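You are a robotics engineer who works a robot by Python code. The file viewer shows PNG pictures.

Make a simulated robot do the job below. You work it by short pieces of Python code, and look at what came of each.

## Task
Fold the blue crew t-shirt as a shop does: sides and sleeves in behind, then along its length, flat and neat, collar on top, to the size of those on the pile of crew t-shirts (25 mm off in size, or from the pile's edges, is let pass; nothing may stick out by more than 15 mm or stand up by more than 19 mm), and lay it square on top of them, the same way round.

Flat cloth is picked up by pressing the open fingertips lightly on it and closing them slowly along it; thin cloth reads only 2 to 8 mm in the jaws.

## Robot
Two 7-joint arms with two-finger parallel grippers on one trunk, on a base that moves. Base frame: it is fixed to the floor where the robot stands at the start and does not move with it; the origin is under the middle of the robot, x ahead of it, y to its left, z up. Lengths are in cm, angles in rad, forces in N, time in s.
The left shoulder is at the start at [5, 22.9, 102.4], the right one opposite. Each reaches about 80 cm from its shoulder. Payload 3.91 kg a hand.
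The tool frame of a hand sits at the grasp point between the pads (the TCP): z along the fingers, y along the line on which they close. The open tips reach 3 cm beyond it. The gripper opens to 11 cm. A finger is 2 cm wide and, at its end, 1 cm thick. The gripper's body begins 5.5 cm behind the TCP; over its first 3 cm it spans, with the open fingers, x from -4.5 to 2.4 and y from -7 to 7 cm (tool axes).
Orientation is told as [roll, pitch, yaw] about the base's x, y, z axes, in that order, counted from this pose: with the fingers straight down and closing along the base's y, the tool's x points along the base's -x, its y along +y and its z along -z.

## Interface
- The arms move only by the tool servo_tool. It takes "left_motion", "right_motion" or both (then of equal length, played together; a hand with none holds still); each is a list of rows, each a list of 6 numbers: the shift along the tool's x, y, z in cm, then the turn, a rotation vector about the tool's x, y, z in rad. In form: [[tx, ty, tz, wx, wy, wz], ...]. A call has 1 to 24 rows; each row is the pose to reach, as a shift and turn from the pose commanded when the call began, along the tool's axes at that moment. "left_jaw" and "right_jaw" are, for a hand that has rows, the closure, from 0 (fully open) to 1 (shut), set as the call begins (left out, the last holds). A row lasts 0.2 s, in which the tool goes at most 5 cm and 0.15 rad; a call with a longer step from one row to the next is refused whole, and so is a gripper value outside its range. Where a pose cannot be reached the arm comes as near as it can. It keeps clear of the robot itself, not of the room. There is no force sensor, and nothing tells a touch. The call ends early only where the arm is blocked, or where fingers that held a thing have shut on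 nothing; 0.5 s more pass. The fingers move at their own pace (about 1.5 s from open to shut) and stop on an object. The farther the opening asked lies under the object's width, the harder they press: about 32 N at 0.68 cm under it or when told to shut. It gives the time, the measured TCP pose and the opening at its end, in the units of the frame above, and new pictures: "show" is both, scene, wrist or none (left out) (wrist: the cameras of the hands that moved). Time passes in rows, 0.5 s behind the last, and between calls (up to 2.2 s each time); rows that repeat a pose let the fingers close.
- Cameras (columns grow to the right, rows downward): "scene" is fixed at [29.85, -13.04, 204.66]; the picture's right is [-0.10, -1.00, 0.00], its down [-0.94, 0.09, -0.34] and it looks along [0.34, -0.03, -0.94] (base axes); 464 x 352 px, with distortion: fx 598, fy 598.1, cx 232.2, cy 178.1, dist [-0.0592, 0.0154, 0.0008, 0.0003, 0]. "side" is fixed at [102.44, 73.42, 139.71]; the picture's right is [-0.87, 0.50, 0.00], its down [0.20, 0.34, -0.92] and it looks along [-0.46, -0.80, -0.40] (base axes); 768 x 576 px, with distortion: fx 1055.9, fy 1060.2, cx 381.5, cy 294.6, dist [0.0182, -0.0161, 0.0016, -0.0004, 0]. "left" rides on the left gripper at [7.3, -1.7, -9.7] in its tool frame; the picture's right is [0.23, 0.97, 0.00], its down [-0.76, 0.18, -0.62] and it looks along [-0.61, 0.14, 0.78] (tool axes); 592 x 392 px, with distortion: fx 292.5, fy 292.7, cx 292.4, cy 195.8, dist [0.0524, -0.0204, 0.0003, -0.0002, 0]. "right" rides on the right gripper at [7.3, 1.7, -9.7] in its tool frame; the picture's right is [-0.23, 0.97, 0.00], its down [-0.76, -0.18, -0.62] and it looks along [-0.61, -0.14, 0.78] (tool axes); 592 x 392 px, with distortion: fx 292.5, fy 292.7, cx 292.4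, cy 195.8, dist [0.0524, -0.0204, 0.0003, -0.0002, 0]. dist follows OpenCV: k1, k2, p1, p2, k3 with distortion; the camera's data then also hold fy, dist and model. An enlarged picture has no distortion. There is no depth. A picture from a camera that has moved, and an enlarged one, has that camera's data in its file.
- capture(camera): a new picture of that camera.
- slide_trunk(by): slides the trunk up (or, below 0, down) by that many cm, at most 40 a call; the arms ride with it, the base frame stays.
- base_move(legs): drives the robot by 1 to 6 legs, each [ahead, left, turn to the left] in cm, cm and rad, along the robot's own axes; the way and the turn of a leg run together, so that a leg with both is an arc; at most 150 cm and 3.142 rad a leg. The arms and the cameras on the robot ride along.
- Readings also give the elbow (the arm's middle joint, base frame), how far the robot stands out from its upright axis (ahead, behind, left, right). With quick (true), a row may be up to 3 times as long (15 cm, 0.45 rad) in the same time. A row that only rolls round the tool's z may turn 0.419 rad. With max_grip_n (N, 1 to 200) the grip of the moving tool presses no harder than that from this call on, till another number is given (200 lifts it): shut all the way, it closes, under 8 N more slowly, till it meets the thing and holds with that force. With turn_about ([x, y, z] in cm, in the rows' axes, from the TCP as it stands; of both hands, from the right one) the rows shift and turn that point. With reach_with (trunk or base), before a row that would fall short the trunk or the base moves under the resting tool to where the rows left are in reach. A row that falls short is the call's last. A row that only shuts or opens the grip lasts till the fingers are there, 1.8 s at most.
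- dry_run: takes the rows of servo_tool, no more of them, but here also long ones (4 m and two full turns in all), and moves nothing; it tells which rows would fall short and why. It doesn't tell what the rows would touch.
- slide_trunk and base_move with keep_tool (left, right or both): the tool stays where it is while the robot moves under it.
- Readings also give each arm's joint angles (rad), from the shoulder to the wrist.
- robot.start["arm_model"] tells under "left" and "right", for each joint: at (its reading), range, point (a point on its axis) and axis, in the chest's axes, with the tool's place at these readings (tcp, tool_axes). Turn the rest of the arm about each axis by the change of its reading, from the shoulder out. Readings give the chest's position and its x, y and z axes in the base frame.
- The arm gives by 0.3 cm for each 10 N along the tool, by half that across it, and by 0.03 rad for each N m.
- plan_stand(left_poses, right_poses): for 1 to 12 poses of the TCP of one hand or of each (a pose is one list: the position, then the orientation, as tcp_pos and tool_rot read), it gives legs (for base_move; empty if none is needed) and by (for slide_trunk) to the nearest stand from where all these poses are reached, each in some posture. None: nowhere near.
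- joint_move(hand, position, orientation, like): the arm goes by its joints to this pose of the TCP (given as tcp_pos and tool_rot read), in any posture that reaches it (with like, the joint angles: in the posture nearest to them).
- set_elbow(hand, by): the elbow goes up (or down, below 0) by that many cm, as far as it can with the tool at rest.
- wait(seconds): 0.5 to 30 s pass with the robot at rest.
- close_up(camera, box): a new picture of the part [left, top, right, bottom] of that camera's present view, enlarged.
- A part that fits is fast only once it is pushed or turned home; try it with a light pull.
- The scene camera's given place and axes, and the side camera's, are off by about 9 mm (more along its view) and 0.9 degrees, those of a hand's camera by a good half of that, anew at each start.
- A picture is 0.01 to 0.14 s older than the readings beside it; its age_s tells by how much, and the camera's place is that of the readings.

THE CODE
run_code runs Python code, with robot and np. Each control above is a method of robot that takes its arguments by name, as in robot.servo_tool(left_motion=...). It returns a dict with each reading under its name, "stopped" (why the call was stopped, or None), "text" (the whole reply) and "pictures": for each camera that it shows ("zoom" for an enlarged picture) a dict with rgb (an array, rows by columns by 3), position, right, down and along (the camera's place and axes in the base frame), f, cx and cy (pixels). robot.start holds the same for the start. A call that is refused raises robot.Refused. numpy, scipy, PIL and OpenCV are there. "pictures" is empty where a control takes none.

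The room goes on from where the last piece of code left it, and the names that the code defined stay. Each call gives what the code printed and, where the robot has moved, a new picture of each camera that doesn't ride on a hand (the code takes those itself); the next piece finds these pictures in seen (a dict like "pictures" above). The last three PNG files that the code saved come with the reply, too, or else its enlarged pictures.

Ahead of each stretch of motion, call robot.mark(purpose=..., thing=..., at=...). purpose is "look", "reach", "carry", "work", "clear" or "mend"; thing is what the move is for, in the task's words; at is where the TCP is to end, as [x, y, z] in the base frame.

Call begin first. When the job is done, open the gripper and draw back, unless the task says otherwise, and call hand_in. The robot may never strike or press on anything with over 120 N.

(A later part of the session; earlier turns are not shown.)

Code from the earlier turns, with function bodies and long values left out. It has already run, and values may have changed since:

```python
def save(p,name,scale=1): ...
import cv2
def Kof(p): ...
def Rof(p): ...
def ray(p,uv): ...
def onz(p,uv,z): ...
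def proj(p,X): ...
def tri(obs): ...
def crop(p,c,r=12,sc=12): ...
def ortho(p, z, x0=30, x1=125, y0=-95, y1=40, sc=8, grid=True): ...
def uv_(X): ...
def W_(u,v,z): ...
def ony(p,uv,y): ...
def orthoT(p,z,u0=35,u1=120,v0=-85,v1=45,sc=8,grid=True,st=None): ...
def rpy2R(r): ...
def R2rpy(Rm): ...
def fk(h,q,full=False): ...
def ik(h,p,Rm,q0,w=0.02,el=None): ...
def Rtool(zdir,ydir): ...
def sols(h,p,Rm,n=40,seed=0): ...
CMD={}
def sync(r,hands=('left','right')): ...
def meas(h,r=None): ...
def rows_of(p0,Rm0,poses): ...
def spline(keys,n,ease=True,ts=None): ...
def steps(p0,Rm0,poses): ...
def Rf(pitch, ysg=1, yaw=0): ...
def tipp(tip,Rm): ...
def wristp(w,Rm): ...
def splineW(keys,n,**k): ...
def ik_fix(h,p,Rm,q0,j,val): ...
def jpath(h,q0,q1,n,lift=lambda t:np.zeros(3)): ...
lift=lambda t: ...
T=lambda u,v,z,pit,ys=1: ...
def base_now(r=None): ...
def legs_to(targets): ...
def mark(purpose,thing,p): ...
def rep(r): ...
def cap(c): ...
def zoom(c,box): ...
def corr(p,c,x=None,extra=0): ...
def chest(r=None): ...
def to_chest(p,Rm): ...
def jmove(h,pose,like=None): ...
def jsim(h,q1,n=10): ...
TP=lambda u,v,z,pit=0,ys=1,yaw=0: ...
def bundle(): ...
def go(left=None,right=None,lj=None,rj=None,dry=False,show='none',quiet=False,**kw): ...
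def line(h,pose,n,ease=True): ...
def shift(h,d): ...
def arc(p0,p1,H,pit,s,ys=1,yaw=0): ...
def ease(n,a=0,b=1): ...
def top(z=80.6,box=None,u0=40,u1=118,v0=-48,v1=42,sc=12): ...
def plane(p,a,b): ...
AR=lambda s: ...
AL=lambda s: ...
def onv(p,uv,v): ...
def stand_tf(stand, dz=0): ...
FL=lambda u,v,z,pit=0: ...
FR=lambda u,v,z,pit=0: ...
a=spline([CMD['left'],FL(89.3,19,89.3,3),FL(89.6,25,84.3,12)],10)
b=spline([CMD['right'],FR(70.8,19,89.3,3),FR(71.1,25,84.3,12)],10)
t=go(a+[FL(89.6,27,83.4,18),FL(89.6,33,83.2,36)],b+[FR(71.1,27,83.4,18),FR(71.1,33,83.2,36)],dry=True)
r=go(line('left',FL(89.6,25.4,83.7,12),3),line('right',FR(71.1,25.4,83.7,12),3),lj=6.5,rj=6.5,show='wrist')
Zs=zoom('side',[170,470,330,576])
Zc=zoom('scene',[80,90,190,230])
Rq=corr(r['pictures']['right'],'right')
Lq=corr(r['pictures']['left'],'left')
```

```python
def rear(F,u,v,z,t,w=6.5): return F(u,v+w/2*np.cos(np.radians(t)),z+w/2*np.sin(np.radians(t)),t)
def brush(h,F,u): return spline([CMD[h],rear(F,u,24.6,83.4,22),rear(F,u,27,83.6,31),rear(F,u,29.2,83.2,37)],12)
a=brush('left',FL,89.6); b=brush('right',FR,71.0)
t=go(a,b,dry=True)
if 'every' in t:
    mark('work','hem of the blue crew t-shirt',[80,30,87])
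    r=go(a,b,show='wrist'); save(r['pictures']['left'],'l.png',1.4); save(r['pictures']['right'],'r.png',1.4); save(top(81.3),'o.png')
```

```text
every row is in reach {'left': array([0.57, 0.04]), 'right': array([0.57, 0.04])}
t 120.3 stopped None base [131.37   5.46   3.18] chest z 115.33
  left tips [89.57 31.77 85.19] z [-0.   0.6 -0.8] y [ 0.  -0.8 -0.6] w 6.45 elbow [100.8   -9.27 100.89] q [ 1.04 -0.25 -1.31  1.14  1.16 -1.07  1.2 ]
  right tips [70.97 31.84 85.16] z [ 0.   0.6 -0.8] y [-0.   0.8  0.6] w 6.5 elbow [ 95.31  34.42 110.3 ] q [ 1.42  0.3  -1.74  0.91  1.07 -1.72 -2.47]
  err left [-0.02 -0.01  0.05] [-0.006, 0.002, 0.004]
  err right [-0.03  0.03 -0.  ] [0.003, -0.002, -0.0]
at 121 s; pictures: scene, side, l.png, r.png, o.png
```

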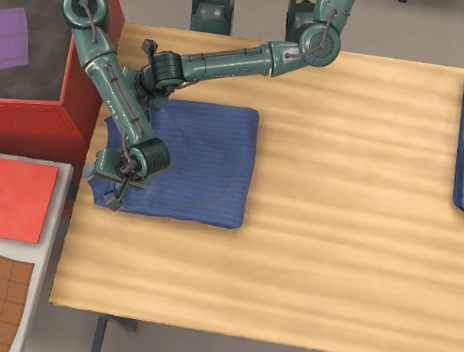

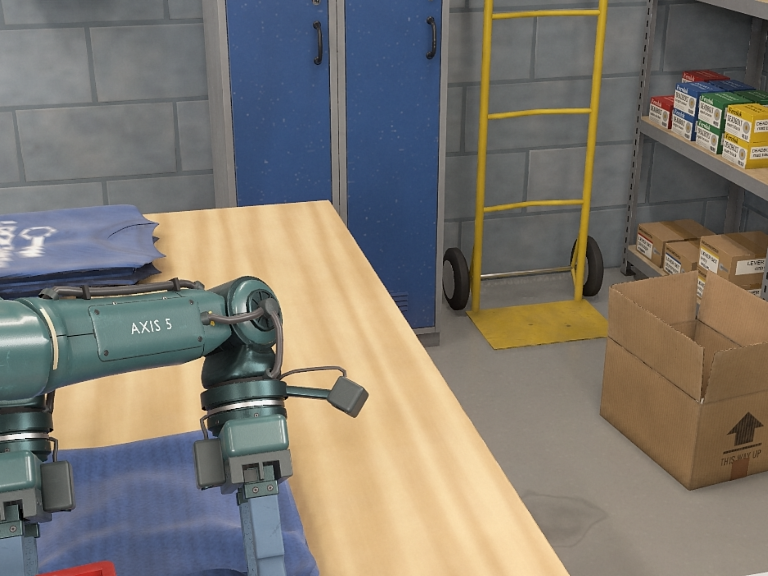

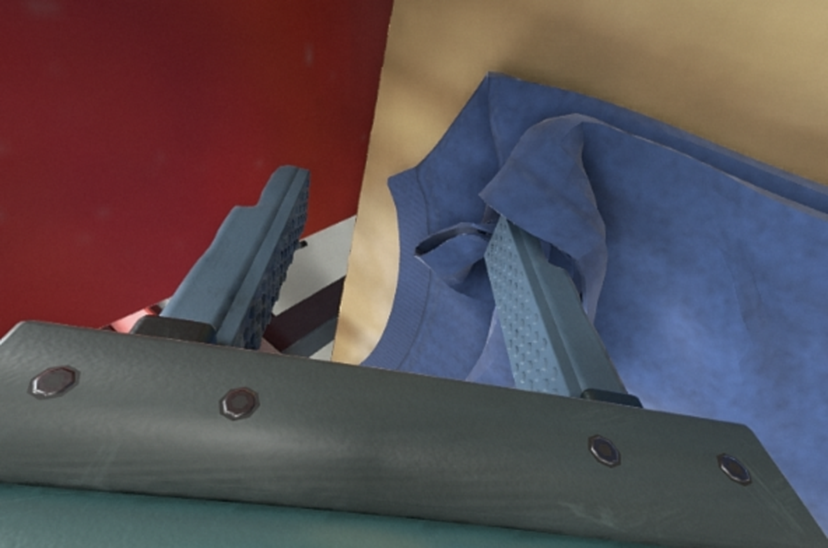

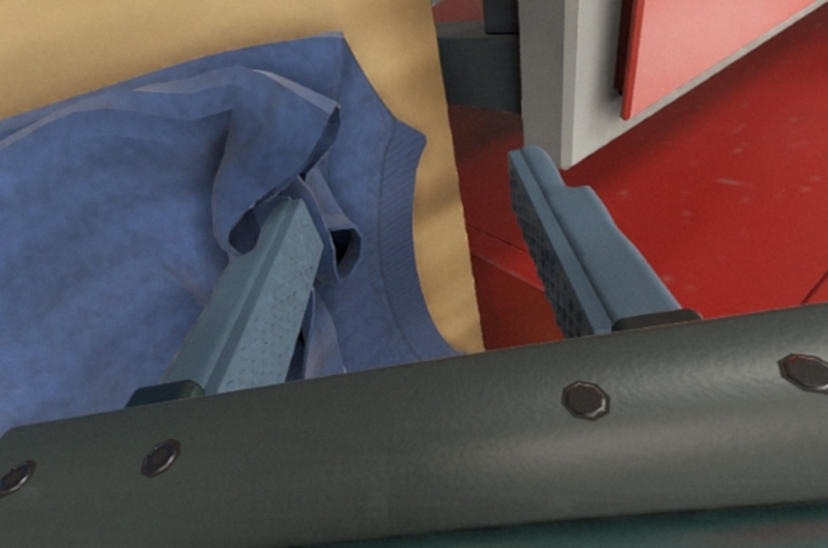

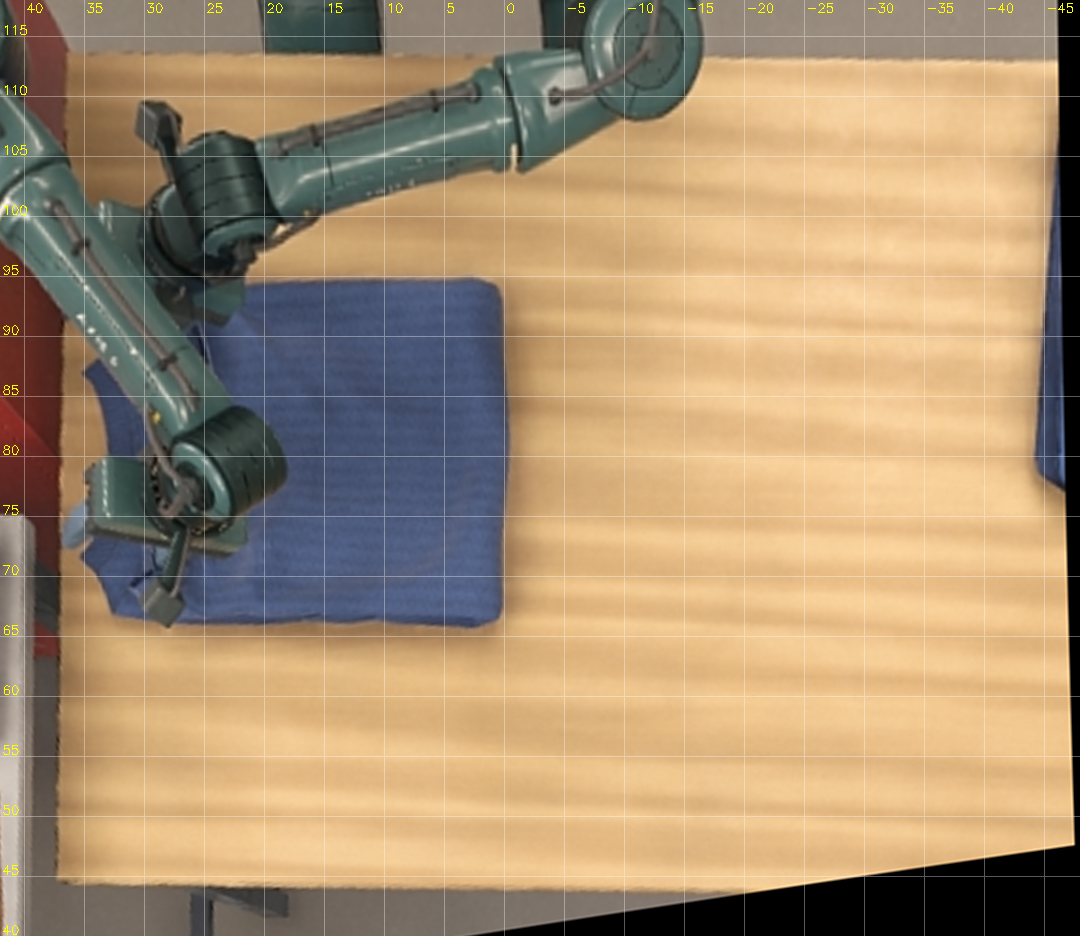

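```python
save(zoom('left',[270,40,470,290]),'z1.png',2.0)
save(zoom('right',[110,10,310,290]),'z2.png',2.0)
save(zoom('scene',[80,150,170,230]),'z3.png',2.2)
```

```text
at 121 s; pictures: z1.png, z2.png, z3.png
```

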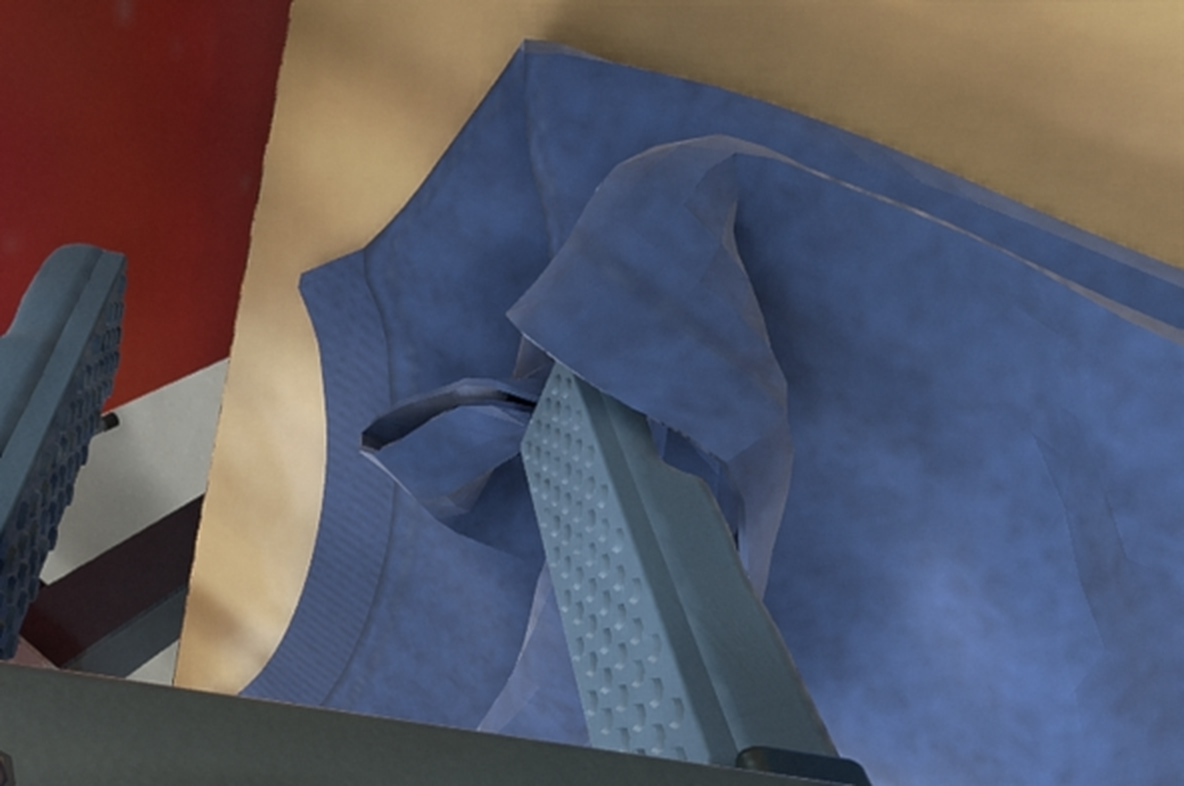

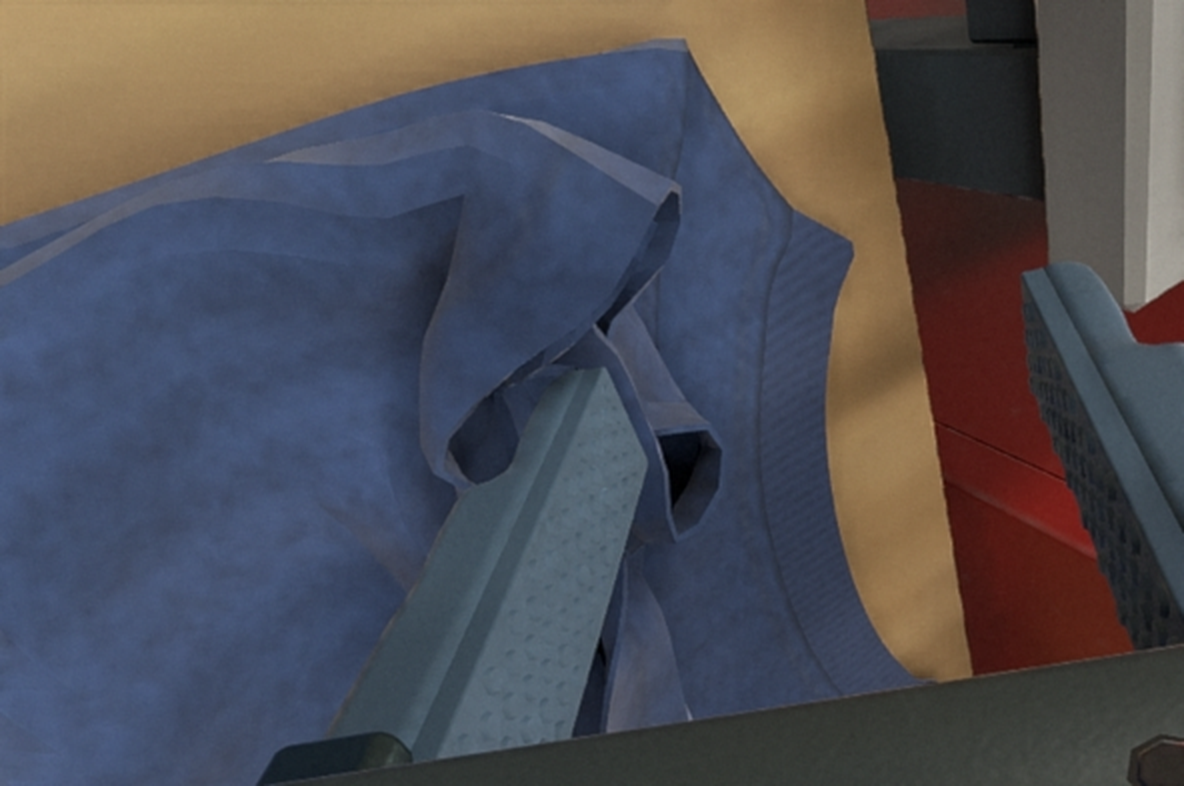

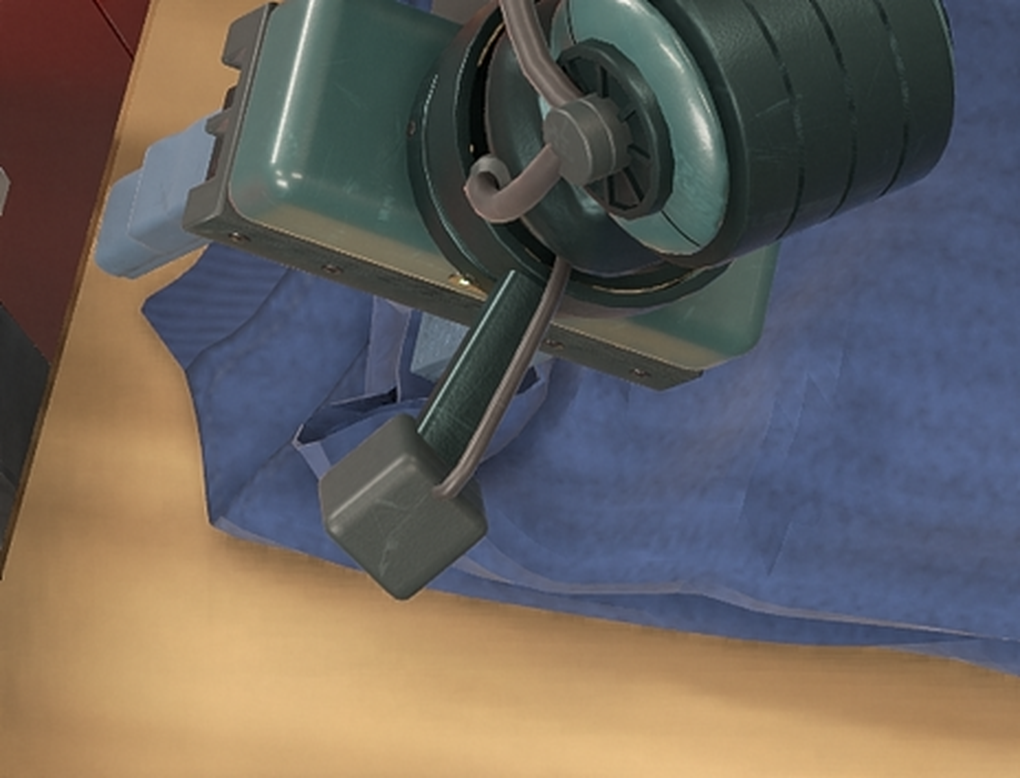

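```python
mark('mend','hem of the blue crew t-shirt',[80,23,93])
a=spline([CMD['left'],FL(89.6,31.3,89,33),FL(88,24,92,15)],9); b=spline([CMD['right'],FR(71,31.3,89,33),FR(71.5,24,92,15)],9)
t=go(a,b,dry=True)
if 'every' in t:
    r=go(a,b,lj=5,rj=5,show='wrist'); La=r['pictures']['left'];Ra=r['pictures']['right']
    save(zoom('left',[150,0,450,260]),'z1.png',2.0); save(zoom('right',[140,0,440,260]),'z2.png',2.0); save(zoom('scene',[70,80,200,230]),'z3.png',2.4)
```

```text
every row is in reach {'left': array([1.6 , 0.06]), 'right': array([1.6 , 0.06])}
t 122.9 stopped None base [131.37   5.46   3.18] chest z 115.31
  left tips [87.97 23.98 91.96] z [-0.    0.26 -0.97] y [ 0.   -0.97 -0.26] w 4.97 elbow [ 97.78  -9.68 108.  ] q [ 1.31 -0.23 -1.3   1.17  1.26 -1.51  1.31]
  right tips [71.51 23.99 92.03] z [-0.    0.26 -0.97] y [-0.    0.97  0.26] w 4.99 elbow [ 95.48  36.52 113.6 ] q [ 1.51  0.38 -1.52  1.06  1.31 -1.74 -2.44]
  err left [-0.02 -0.02 -0.04] [0.002, 0.002, 0.004]
  err right [ 0.01 -0.01  0.03] [0.0, 0.0, 0.004]
at 123 s; pictures: scene, side, z1.png, z2.png, z3.png
```

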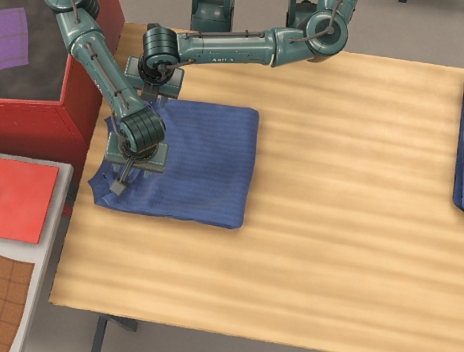

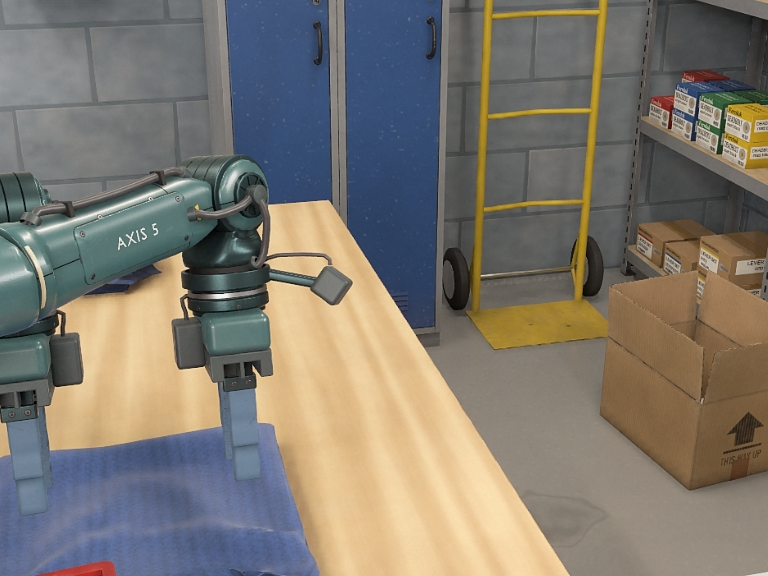

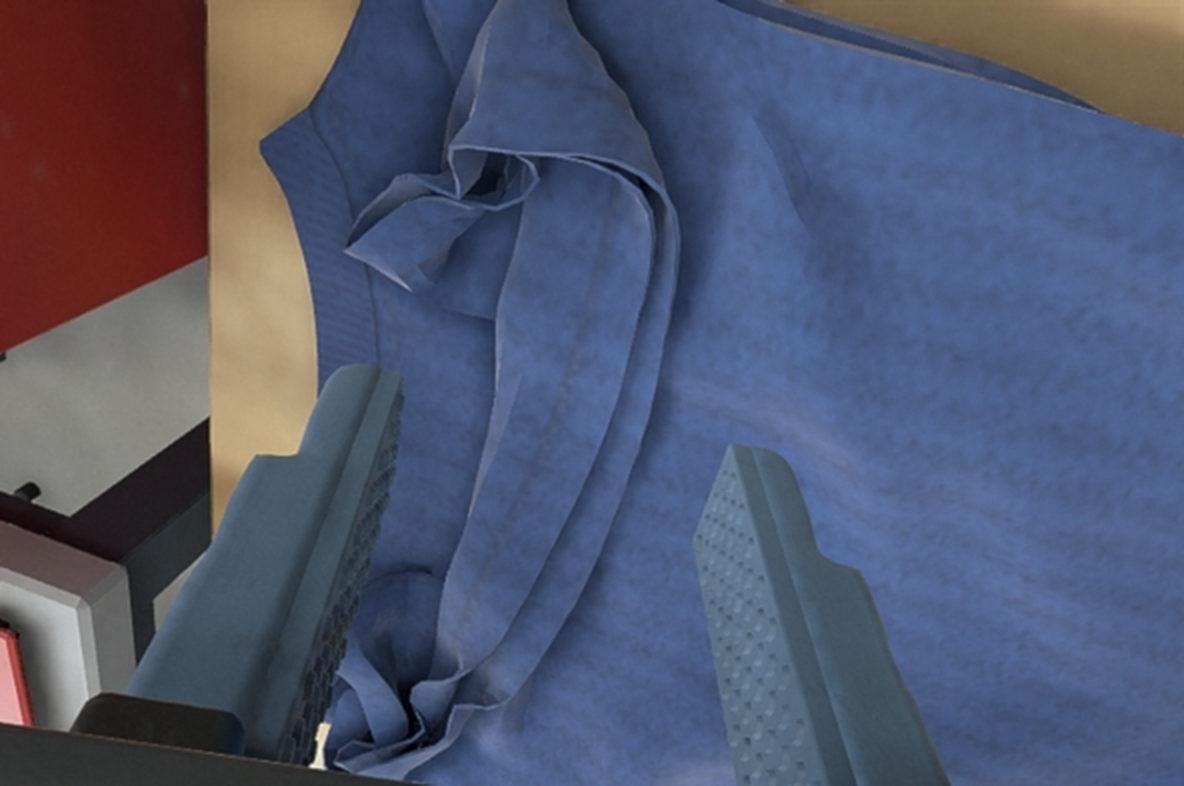

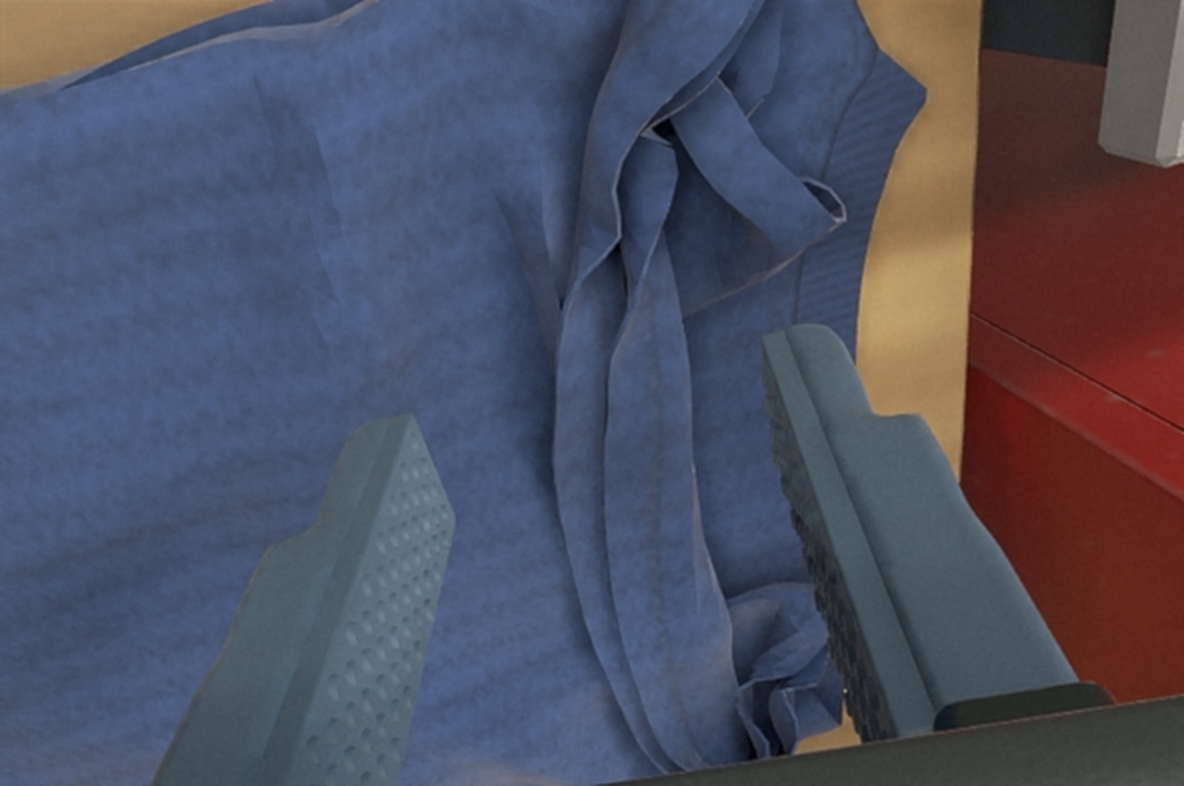

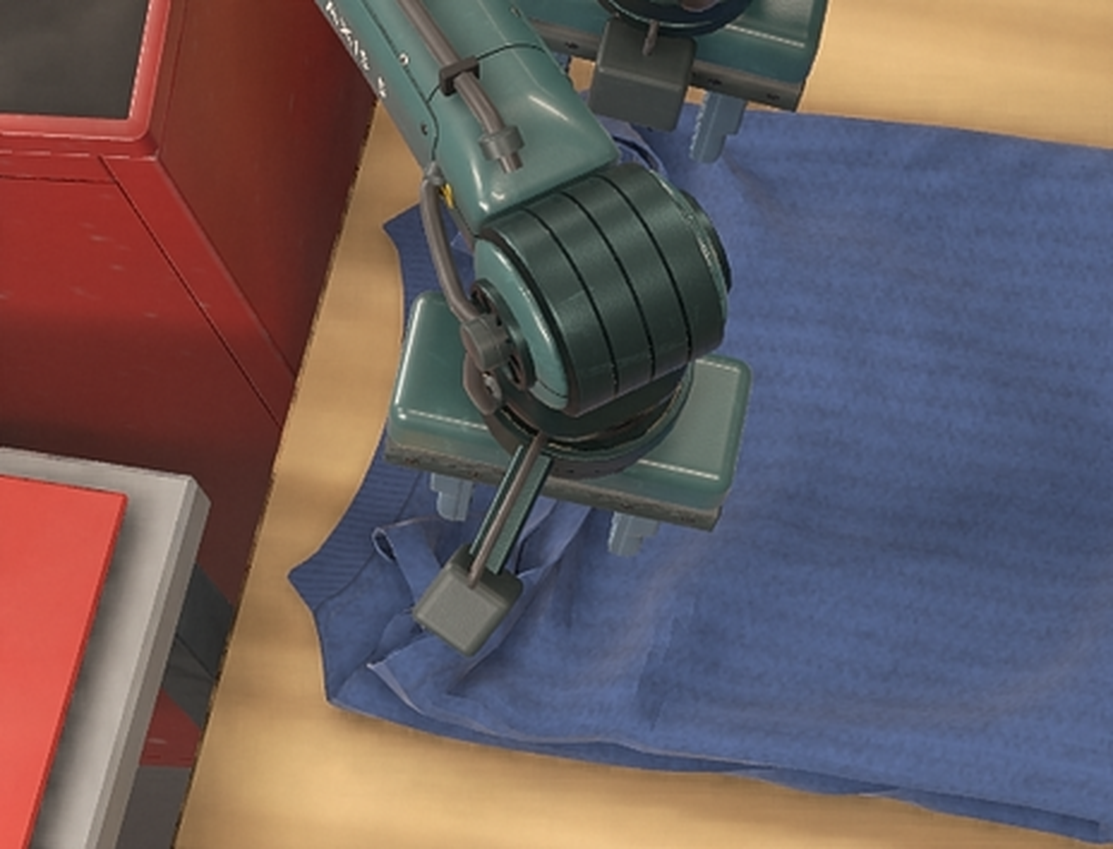

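```python
ZLa=zoom('left',[150,0,450,260]); ZRa=zoom('right',[140,0,440,260]); QL=corr(ZLa,'left'); QR=corr(ZRa,'right')
for z in (82.5,83.5):
    print(z,'L edge',[uv_(onz(QL,np.array(q)/2,z))[:2] for q in [(665,185),(680,260),(650,420),(600,570),(520,690)]],'fold',[uv_(onz(QL,np.array(q)/2,z))[:2] for q in [(520,215),(495,400),(445,590)]])
    print(z,'R edge',[uv_(onz(QR,np.array(q)/2,z))[:2] for q in [(590,150),(562,310),(553,450),(580,620),(660,765)]],'fold',[uv_(onz(QR,np.array(q)/2,z))[:2] for q in [(665,235),(693,450),(730,620)]])
for n,a_,b_ in [('near flap corner',(338,668),(845,215)),('kink',(505,705),(620,243)),('inner kink',(463,675),(663,232))]:
    X,e=tri([(QL,np.array(a_)/2),(QR,np.array(b_)/2)]); print(n,uv_(X),e)
Zs=zoom('side',[100,490,330,576]); save(Zs,'z1.png',1.5)
save(np.hstack([orthoT(corr(La,'left'),82.6,62,98,8,38,18),orthoT(corr(Ra,'right'),82.6,62,98,8,38,18)]),'o.png')
```

```text
82.5 L edge [array([90.22, 24.69]), array([88.72, 23.84]), array([84.48, 23.33]), array([79.22, 23.37]), array([73.22, 24.73])] fold [array([88.55, 27.93]), array([83.54, 27.63]), array([76.36, 28.02])]
82.5 R edge [array([69.85, 26.81]), array([73.19, 25.25]), array([76.84, 24.02]), array([82.87, 23.28]), array([90.73, 24.44])] fold [array([72.22, 28.19]), array([78.32, 27.88]), array([85.06, 28.05])]
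83.5 L edge [array([90.45, 24.58]), array([89.02, 23.77]), array([84.97, 23.29]), array([79.94, 23.32]), array([74.22, 24.63])] fold [array([88.85, 27.68]), array([84.06, 27.39]), array([77.21, 27.76])]
83.5 R edge [array([69.62, 26.6 ]), array([72.81, 25.11]), array([76.29, 23.94]), array([82.04, 23.24]), array([89.54, 24.34])] fold [array([71.88, 27.92]), array([77.7 , 27.62]), array([84.13, 27.78])]
near flap corner [72.49 31.45 84.08] [0.63, 0.63]
kink [72.05 26.06 82.53] [0.96, 0.96]
inner kink [72.27 27.59 82.01] [0.67, 0.67]
at 123 s; pictures: z1.png, o.png
```

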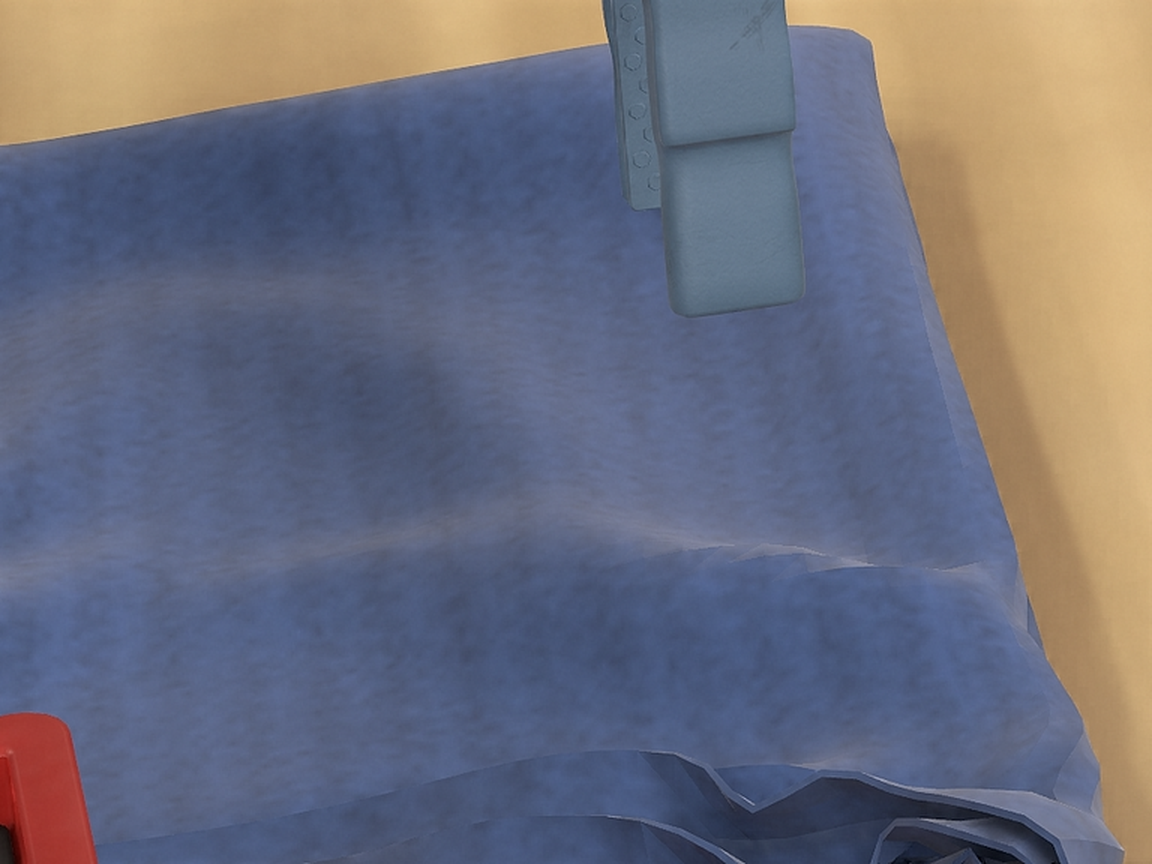

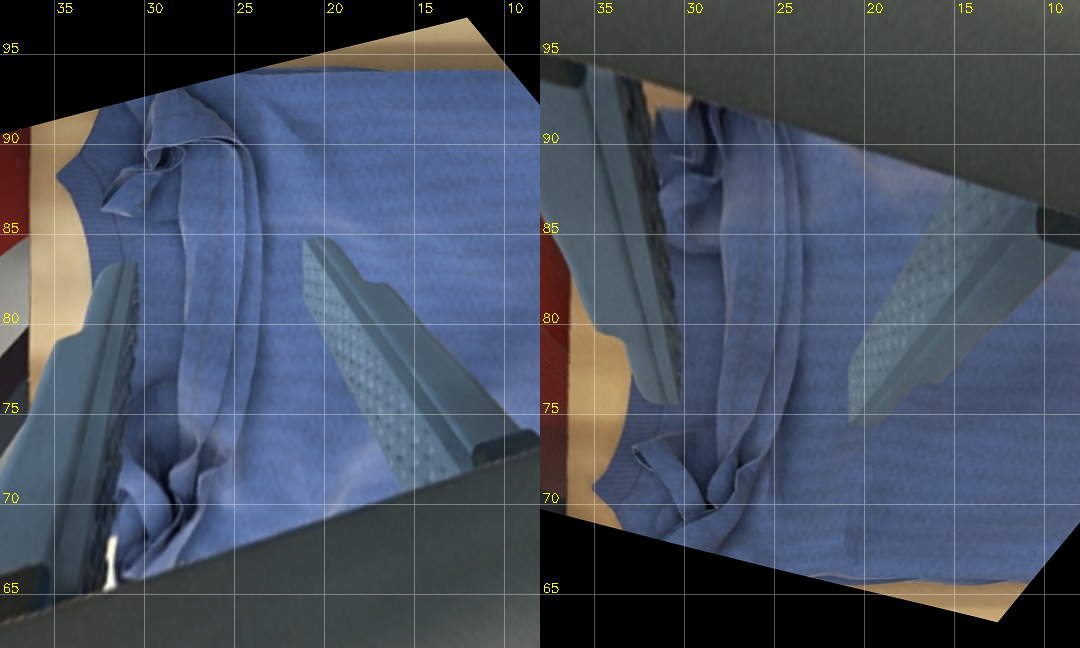

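```python
def sweep(A,B,u,v,r_=1.6,zs=np.arange(80.5,85.6,.15),sc=14,dv=.8):
    best=[]
    for z in zs:
        a=orthoT(A,z,u-r_,u+r_,v-r_,v+r_,sc,False).astype(np.float32).sum(2); b=orthoT(B,z,u-r_,u+r_,v-r_-dv,v+r_+dv,sc,False).astype(np.float32).sum(2)
        hp=lambda x:cv2.GaussianBlur(x,(0,0),1.2)-cv2.GaussianBlur(x,(0,0),6)
        a=hp(a);b=hp(b)[:a.shape[0]]
        m=cv2.matchTemplate(b,a[:b.shape[0]],cv2.TM_CCOEFF_NORMED); best.append((m.max(),z,m.argmax()/sc-dv))
    return max(best)
ZL2=corr(zoom('left',[290,40,440,160]),'left'); ZR2=corr(zoom('right',[200,40,350,180]),'right'); ZS2=corr(Zs,'side')
for u,v in [(72,23),(72,20),(75,22.5),(78,22.5),(72,14),(72,6),(72,3)]:
    print(u,v,'R-side',np.round(sweep(ZR2,ZS2,u,v),2),'L-R',np.round(sweep(QL,QR,u,v),2))
for u,v in [(80,22.5),(84,22),(87,21.5),(80,26),(85,26)]:
    print(u,v,'L-R',np.round(sweep(QL,QR,u,v,1.1),2))
```

```text
72 23 R-side [ 0.42 83.5  -0.8 ] L-R [ 0.8  81.4  -0.16]
72 20 R-side [ 0.43 82.15  0.84] L-R [ 0.42 85.45  0.34]
75 22.5 R-side [ 0.52 81.7  -0.8 ] L-R [ 0.73 81.25 -0.51]
78 22.5 R-side [ 0.4  81.25  0.77] L-R [ 0.85 82.15 -0.09]
72 14 R-side [ 1.   85.45 -0.8 ] L-R [ 1.   85.45 -0.8 ]
72 6 R-side [ 1.   85.45 -0.8 ] L-R [ 1.   85.45 -0.8 ]
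72 3 R-side [ 1.   85.45 -0.8 ] L-R [ 1.   85.45 -0.8 ]
80 22.5 L-R [ 0.95 81.4  -0.09]
84 22 L-R [ 0.8  81.4  -0.09]
87 21.5 L-R [ 0.46 82.6  -0.8 ]
80 26 L-R [ 0.7  81.85 -0.01]
85 26 L-R [ 0.78 82.3  -0.01]
at 123 s; pictures: 191_zoom.png, 192_zoom.png
```

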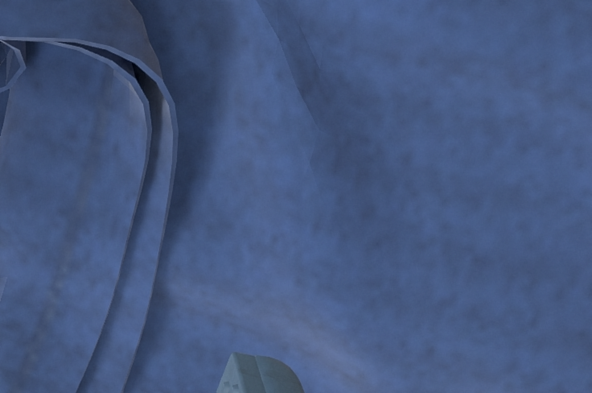

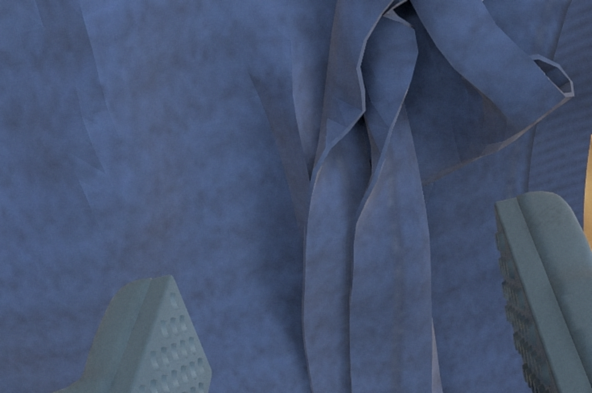

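```python
def rr(F,u,v,z,t): return rear(F,u,v,z+np.sin(np.radians(t))*.9,t,5)   # z = lowest point of the rear finger
a=spline([CMD['left'],rr(FL,88.2,21,84.5,12),rr(FL,88.2,22.2,81.85,12),rr(FL,88.2,24.5,81.75,15),rr(FL,88.2,26.3,81.8,21)],15,ts=[0,.35,.6,.82,1])
b=spline([CMD['right'],rr(FR,73.6,21.6,84.5,8),rr(FR,73.6,22.8,81.45,5),rr(FR,73.6,25,81.3,6),rr(FR,73.6,26.6,81.4,14)],15,ts=[0,.35,.6,.82,1])
t=go(a,b,dry=True)
if 'every' in t:
    mark('mend','hem of the blue crew t-shirt',[81,32,86])
    r=go(a,b,show='wrist'); save(r['pictures']['left'],'l.png',1.6); save(r['pictures']['right'],'r.png',1.6); save(top(81.3),'o.png')
```

```text
every row is in reach {'left': array([1.3 , 0.04]), 'right': array([1.4 , 0.05])}
t 126.4 stopped None base [131.37   5.46   3.18] chest z 115.44
  left tips [88.19 28.61 83.07] z [-0.    0.36 -0.93] y [ 0.   -0.93 -0.36] w 4.97 elbow [100.3   -6.72 103.69] q [ 1.14 -0.33 -1.37  0.97  1.17 -1.26  1.2 ]
  right tips [73.58 28.97 82.26] z [ 0.    0.24 -0.97] y [0.   0.97 0.24] w 4.99 elbow [ 97.67  40.73 109.2 ] q [ 1.35  0.52 -1.57  1.16  1.24 -1.55 -2.44]
  err left [-0.01 -0.02  0.05] [-0.002, 0.001, 0.002]
  err right [-0.02 -0.06  0.04] [-0.0, 0.0, -0.0]
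at 126 s; pictures: scene, side, l.png, r.png, o.png
```

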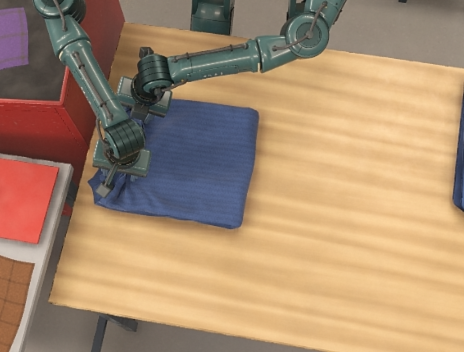

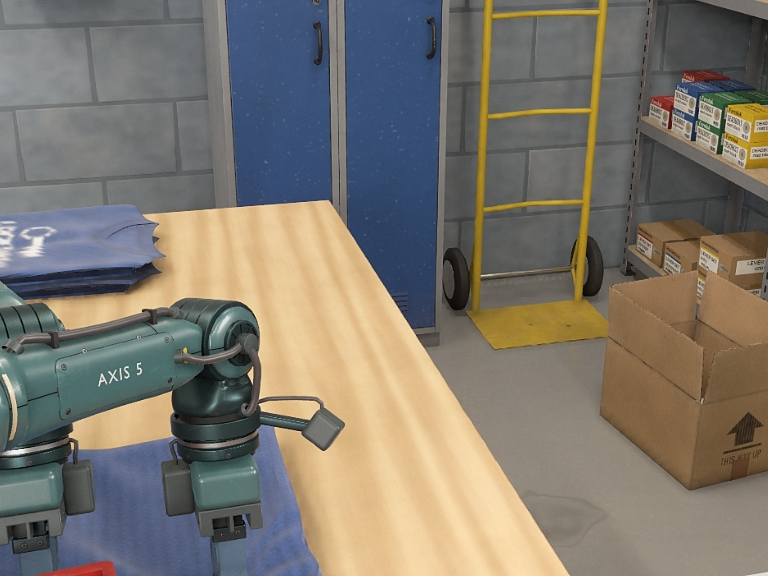

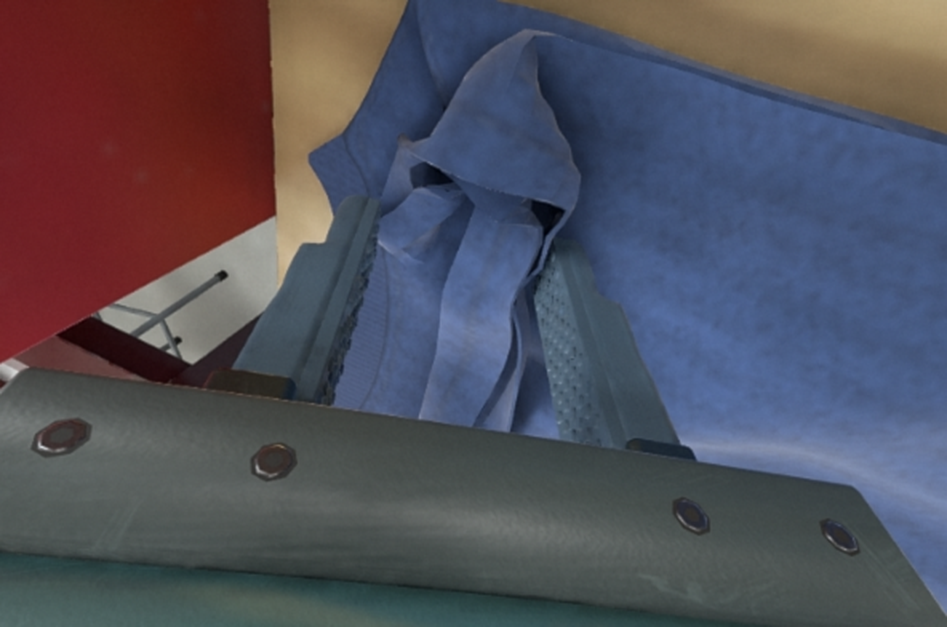

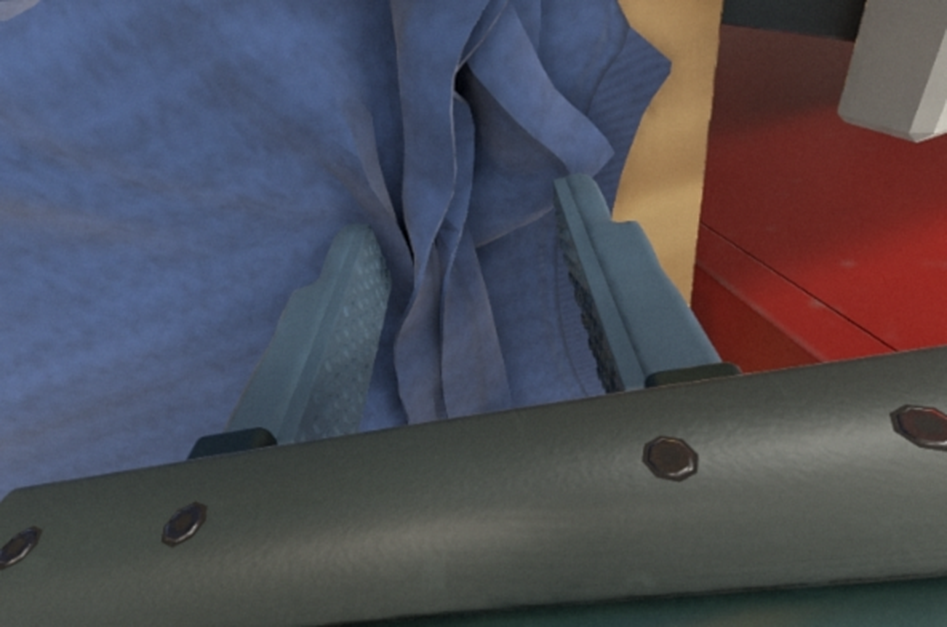

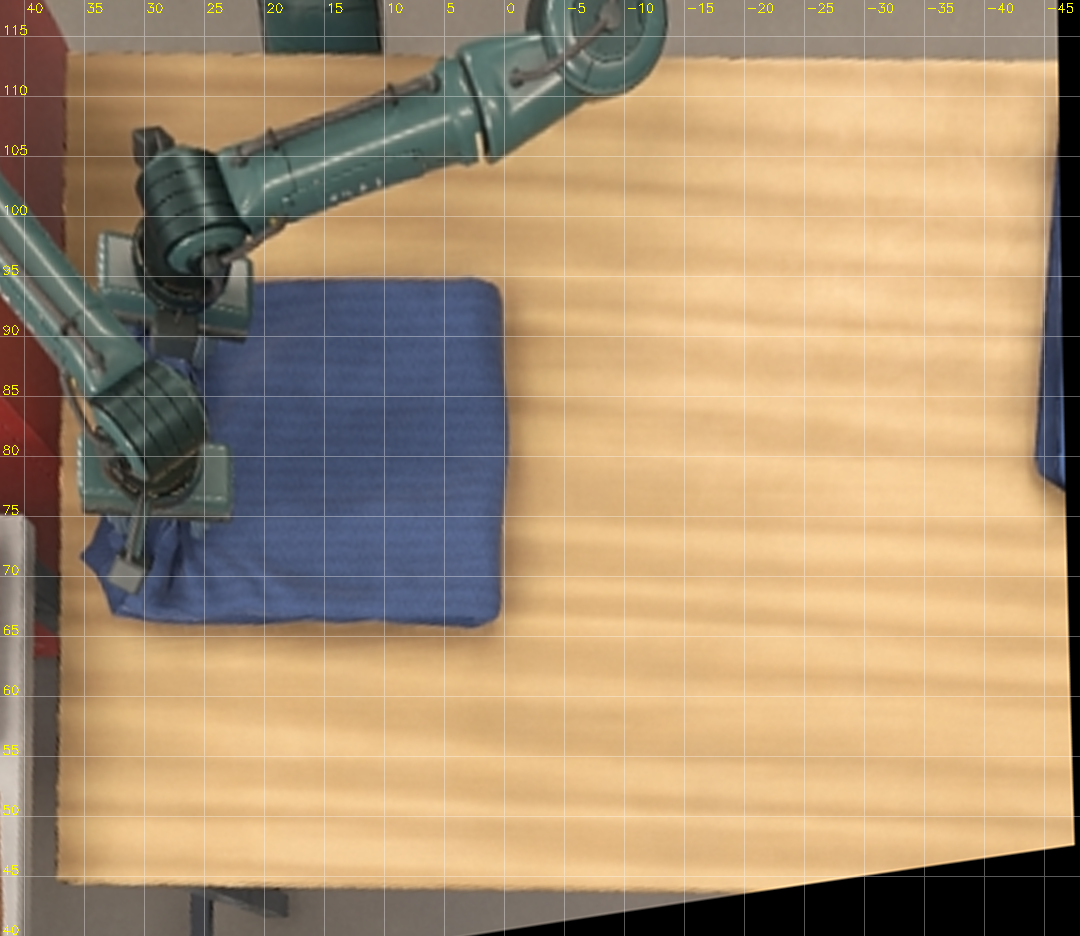

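```python
a=spline([CMD['left'],rr(FL,88.2,28.2,82.4,28),rr(FL,88.2,30.3,82.3,35),rr(FL,88.2,31.4,81.8,39)],10)
b=spline([CMD['right'],rr(FR,73.6,27.6,82.1,22),rr(FR,73.6,30.1,82.2,33),rr(FR,73.6,31.4,81.7,39)],10)
t=go(a,b,dry=True)
if 'every' in t:
    r=go(a,b,show='wrist'); save(r['pictures']['left'],'l.png',1.6); save(r['pictures']['right'],'r.png',1.6); save(top(81.3),'o.png')
```

```text
every row is in reach {'left': array([0.51, 0.04]), 'right': array([0.55, 0.05])}
t 128.9 stopped None base [131.37   5.46   3.18] chest z 115.47
  left tips [88.14 33.34 83.94] z [ 0.    0.63 -0.78] y [ 0.01 -0.78 -0.63] w 4.97 elbow [101.33  -7.47 101.  ] q [ 1.03 -0.3  -1.3   0.98  1.21 -0.99  1.09]
  right tips [73.58 33.32 83.86] z [ 0.    0.63 -0.78] y [0.   0.78 0.63] w 4.99 elbow [ 96.14  37.12 109.79] q [ 1.39  0.4  -1.75  1.07  1.04 -1.75 -2.38]
  err left [-0.07 -0.   -0.  ] [0.0, -0.005, 0.003]
  err right [-0.02 -0.02  0.02] [0.001, -0.0, -0.001]
at 129 s; pictures: scene, side, l.png, r.png, o.png
```

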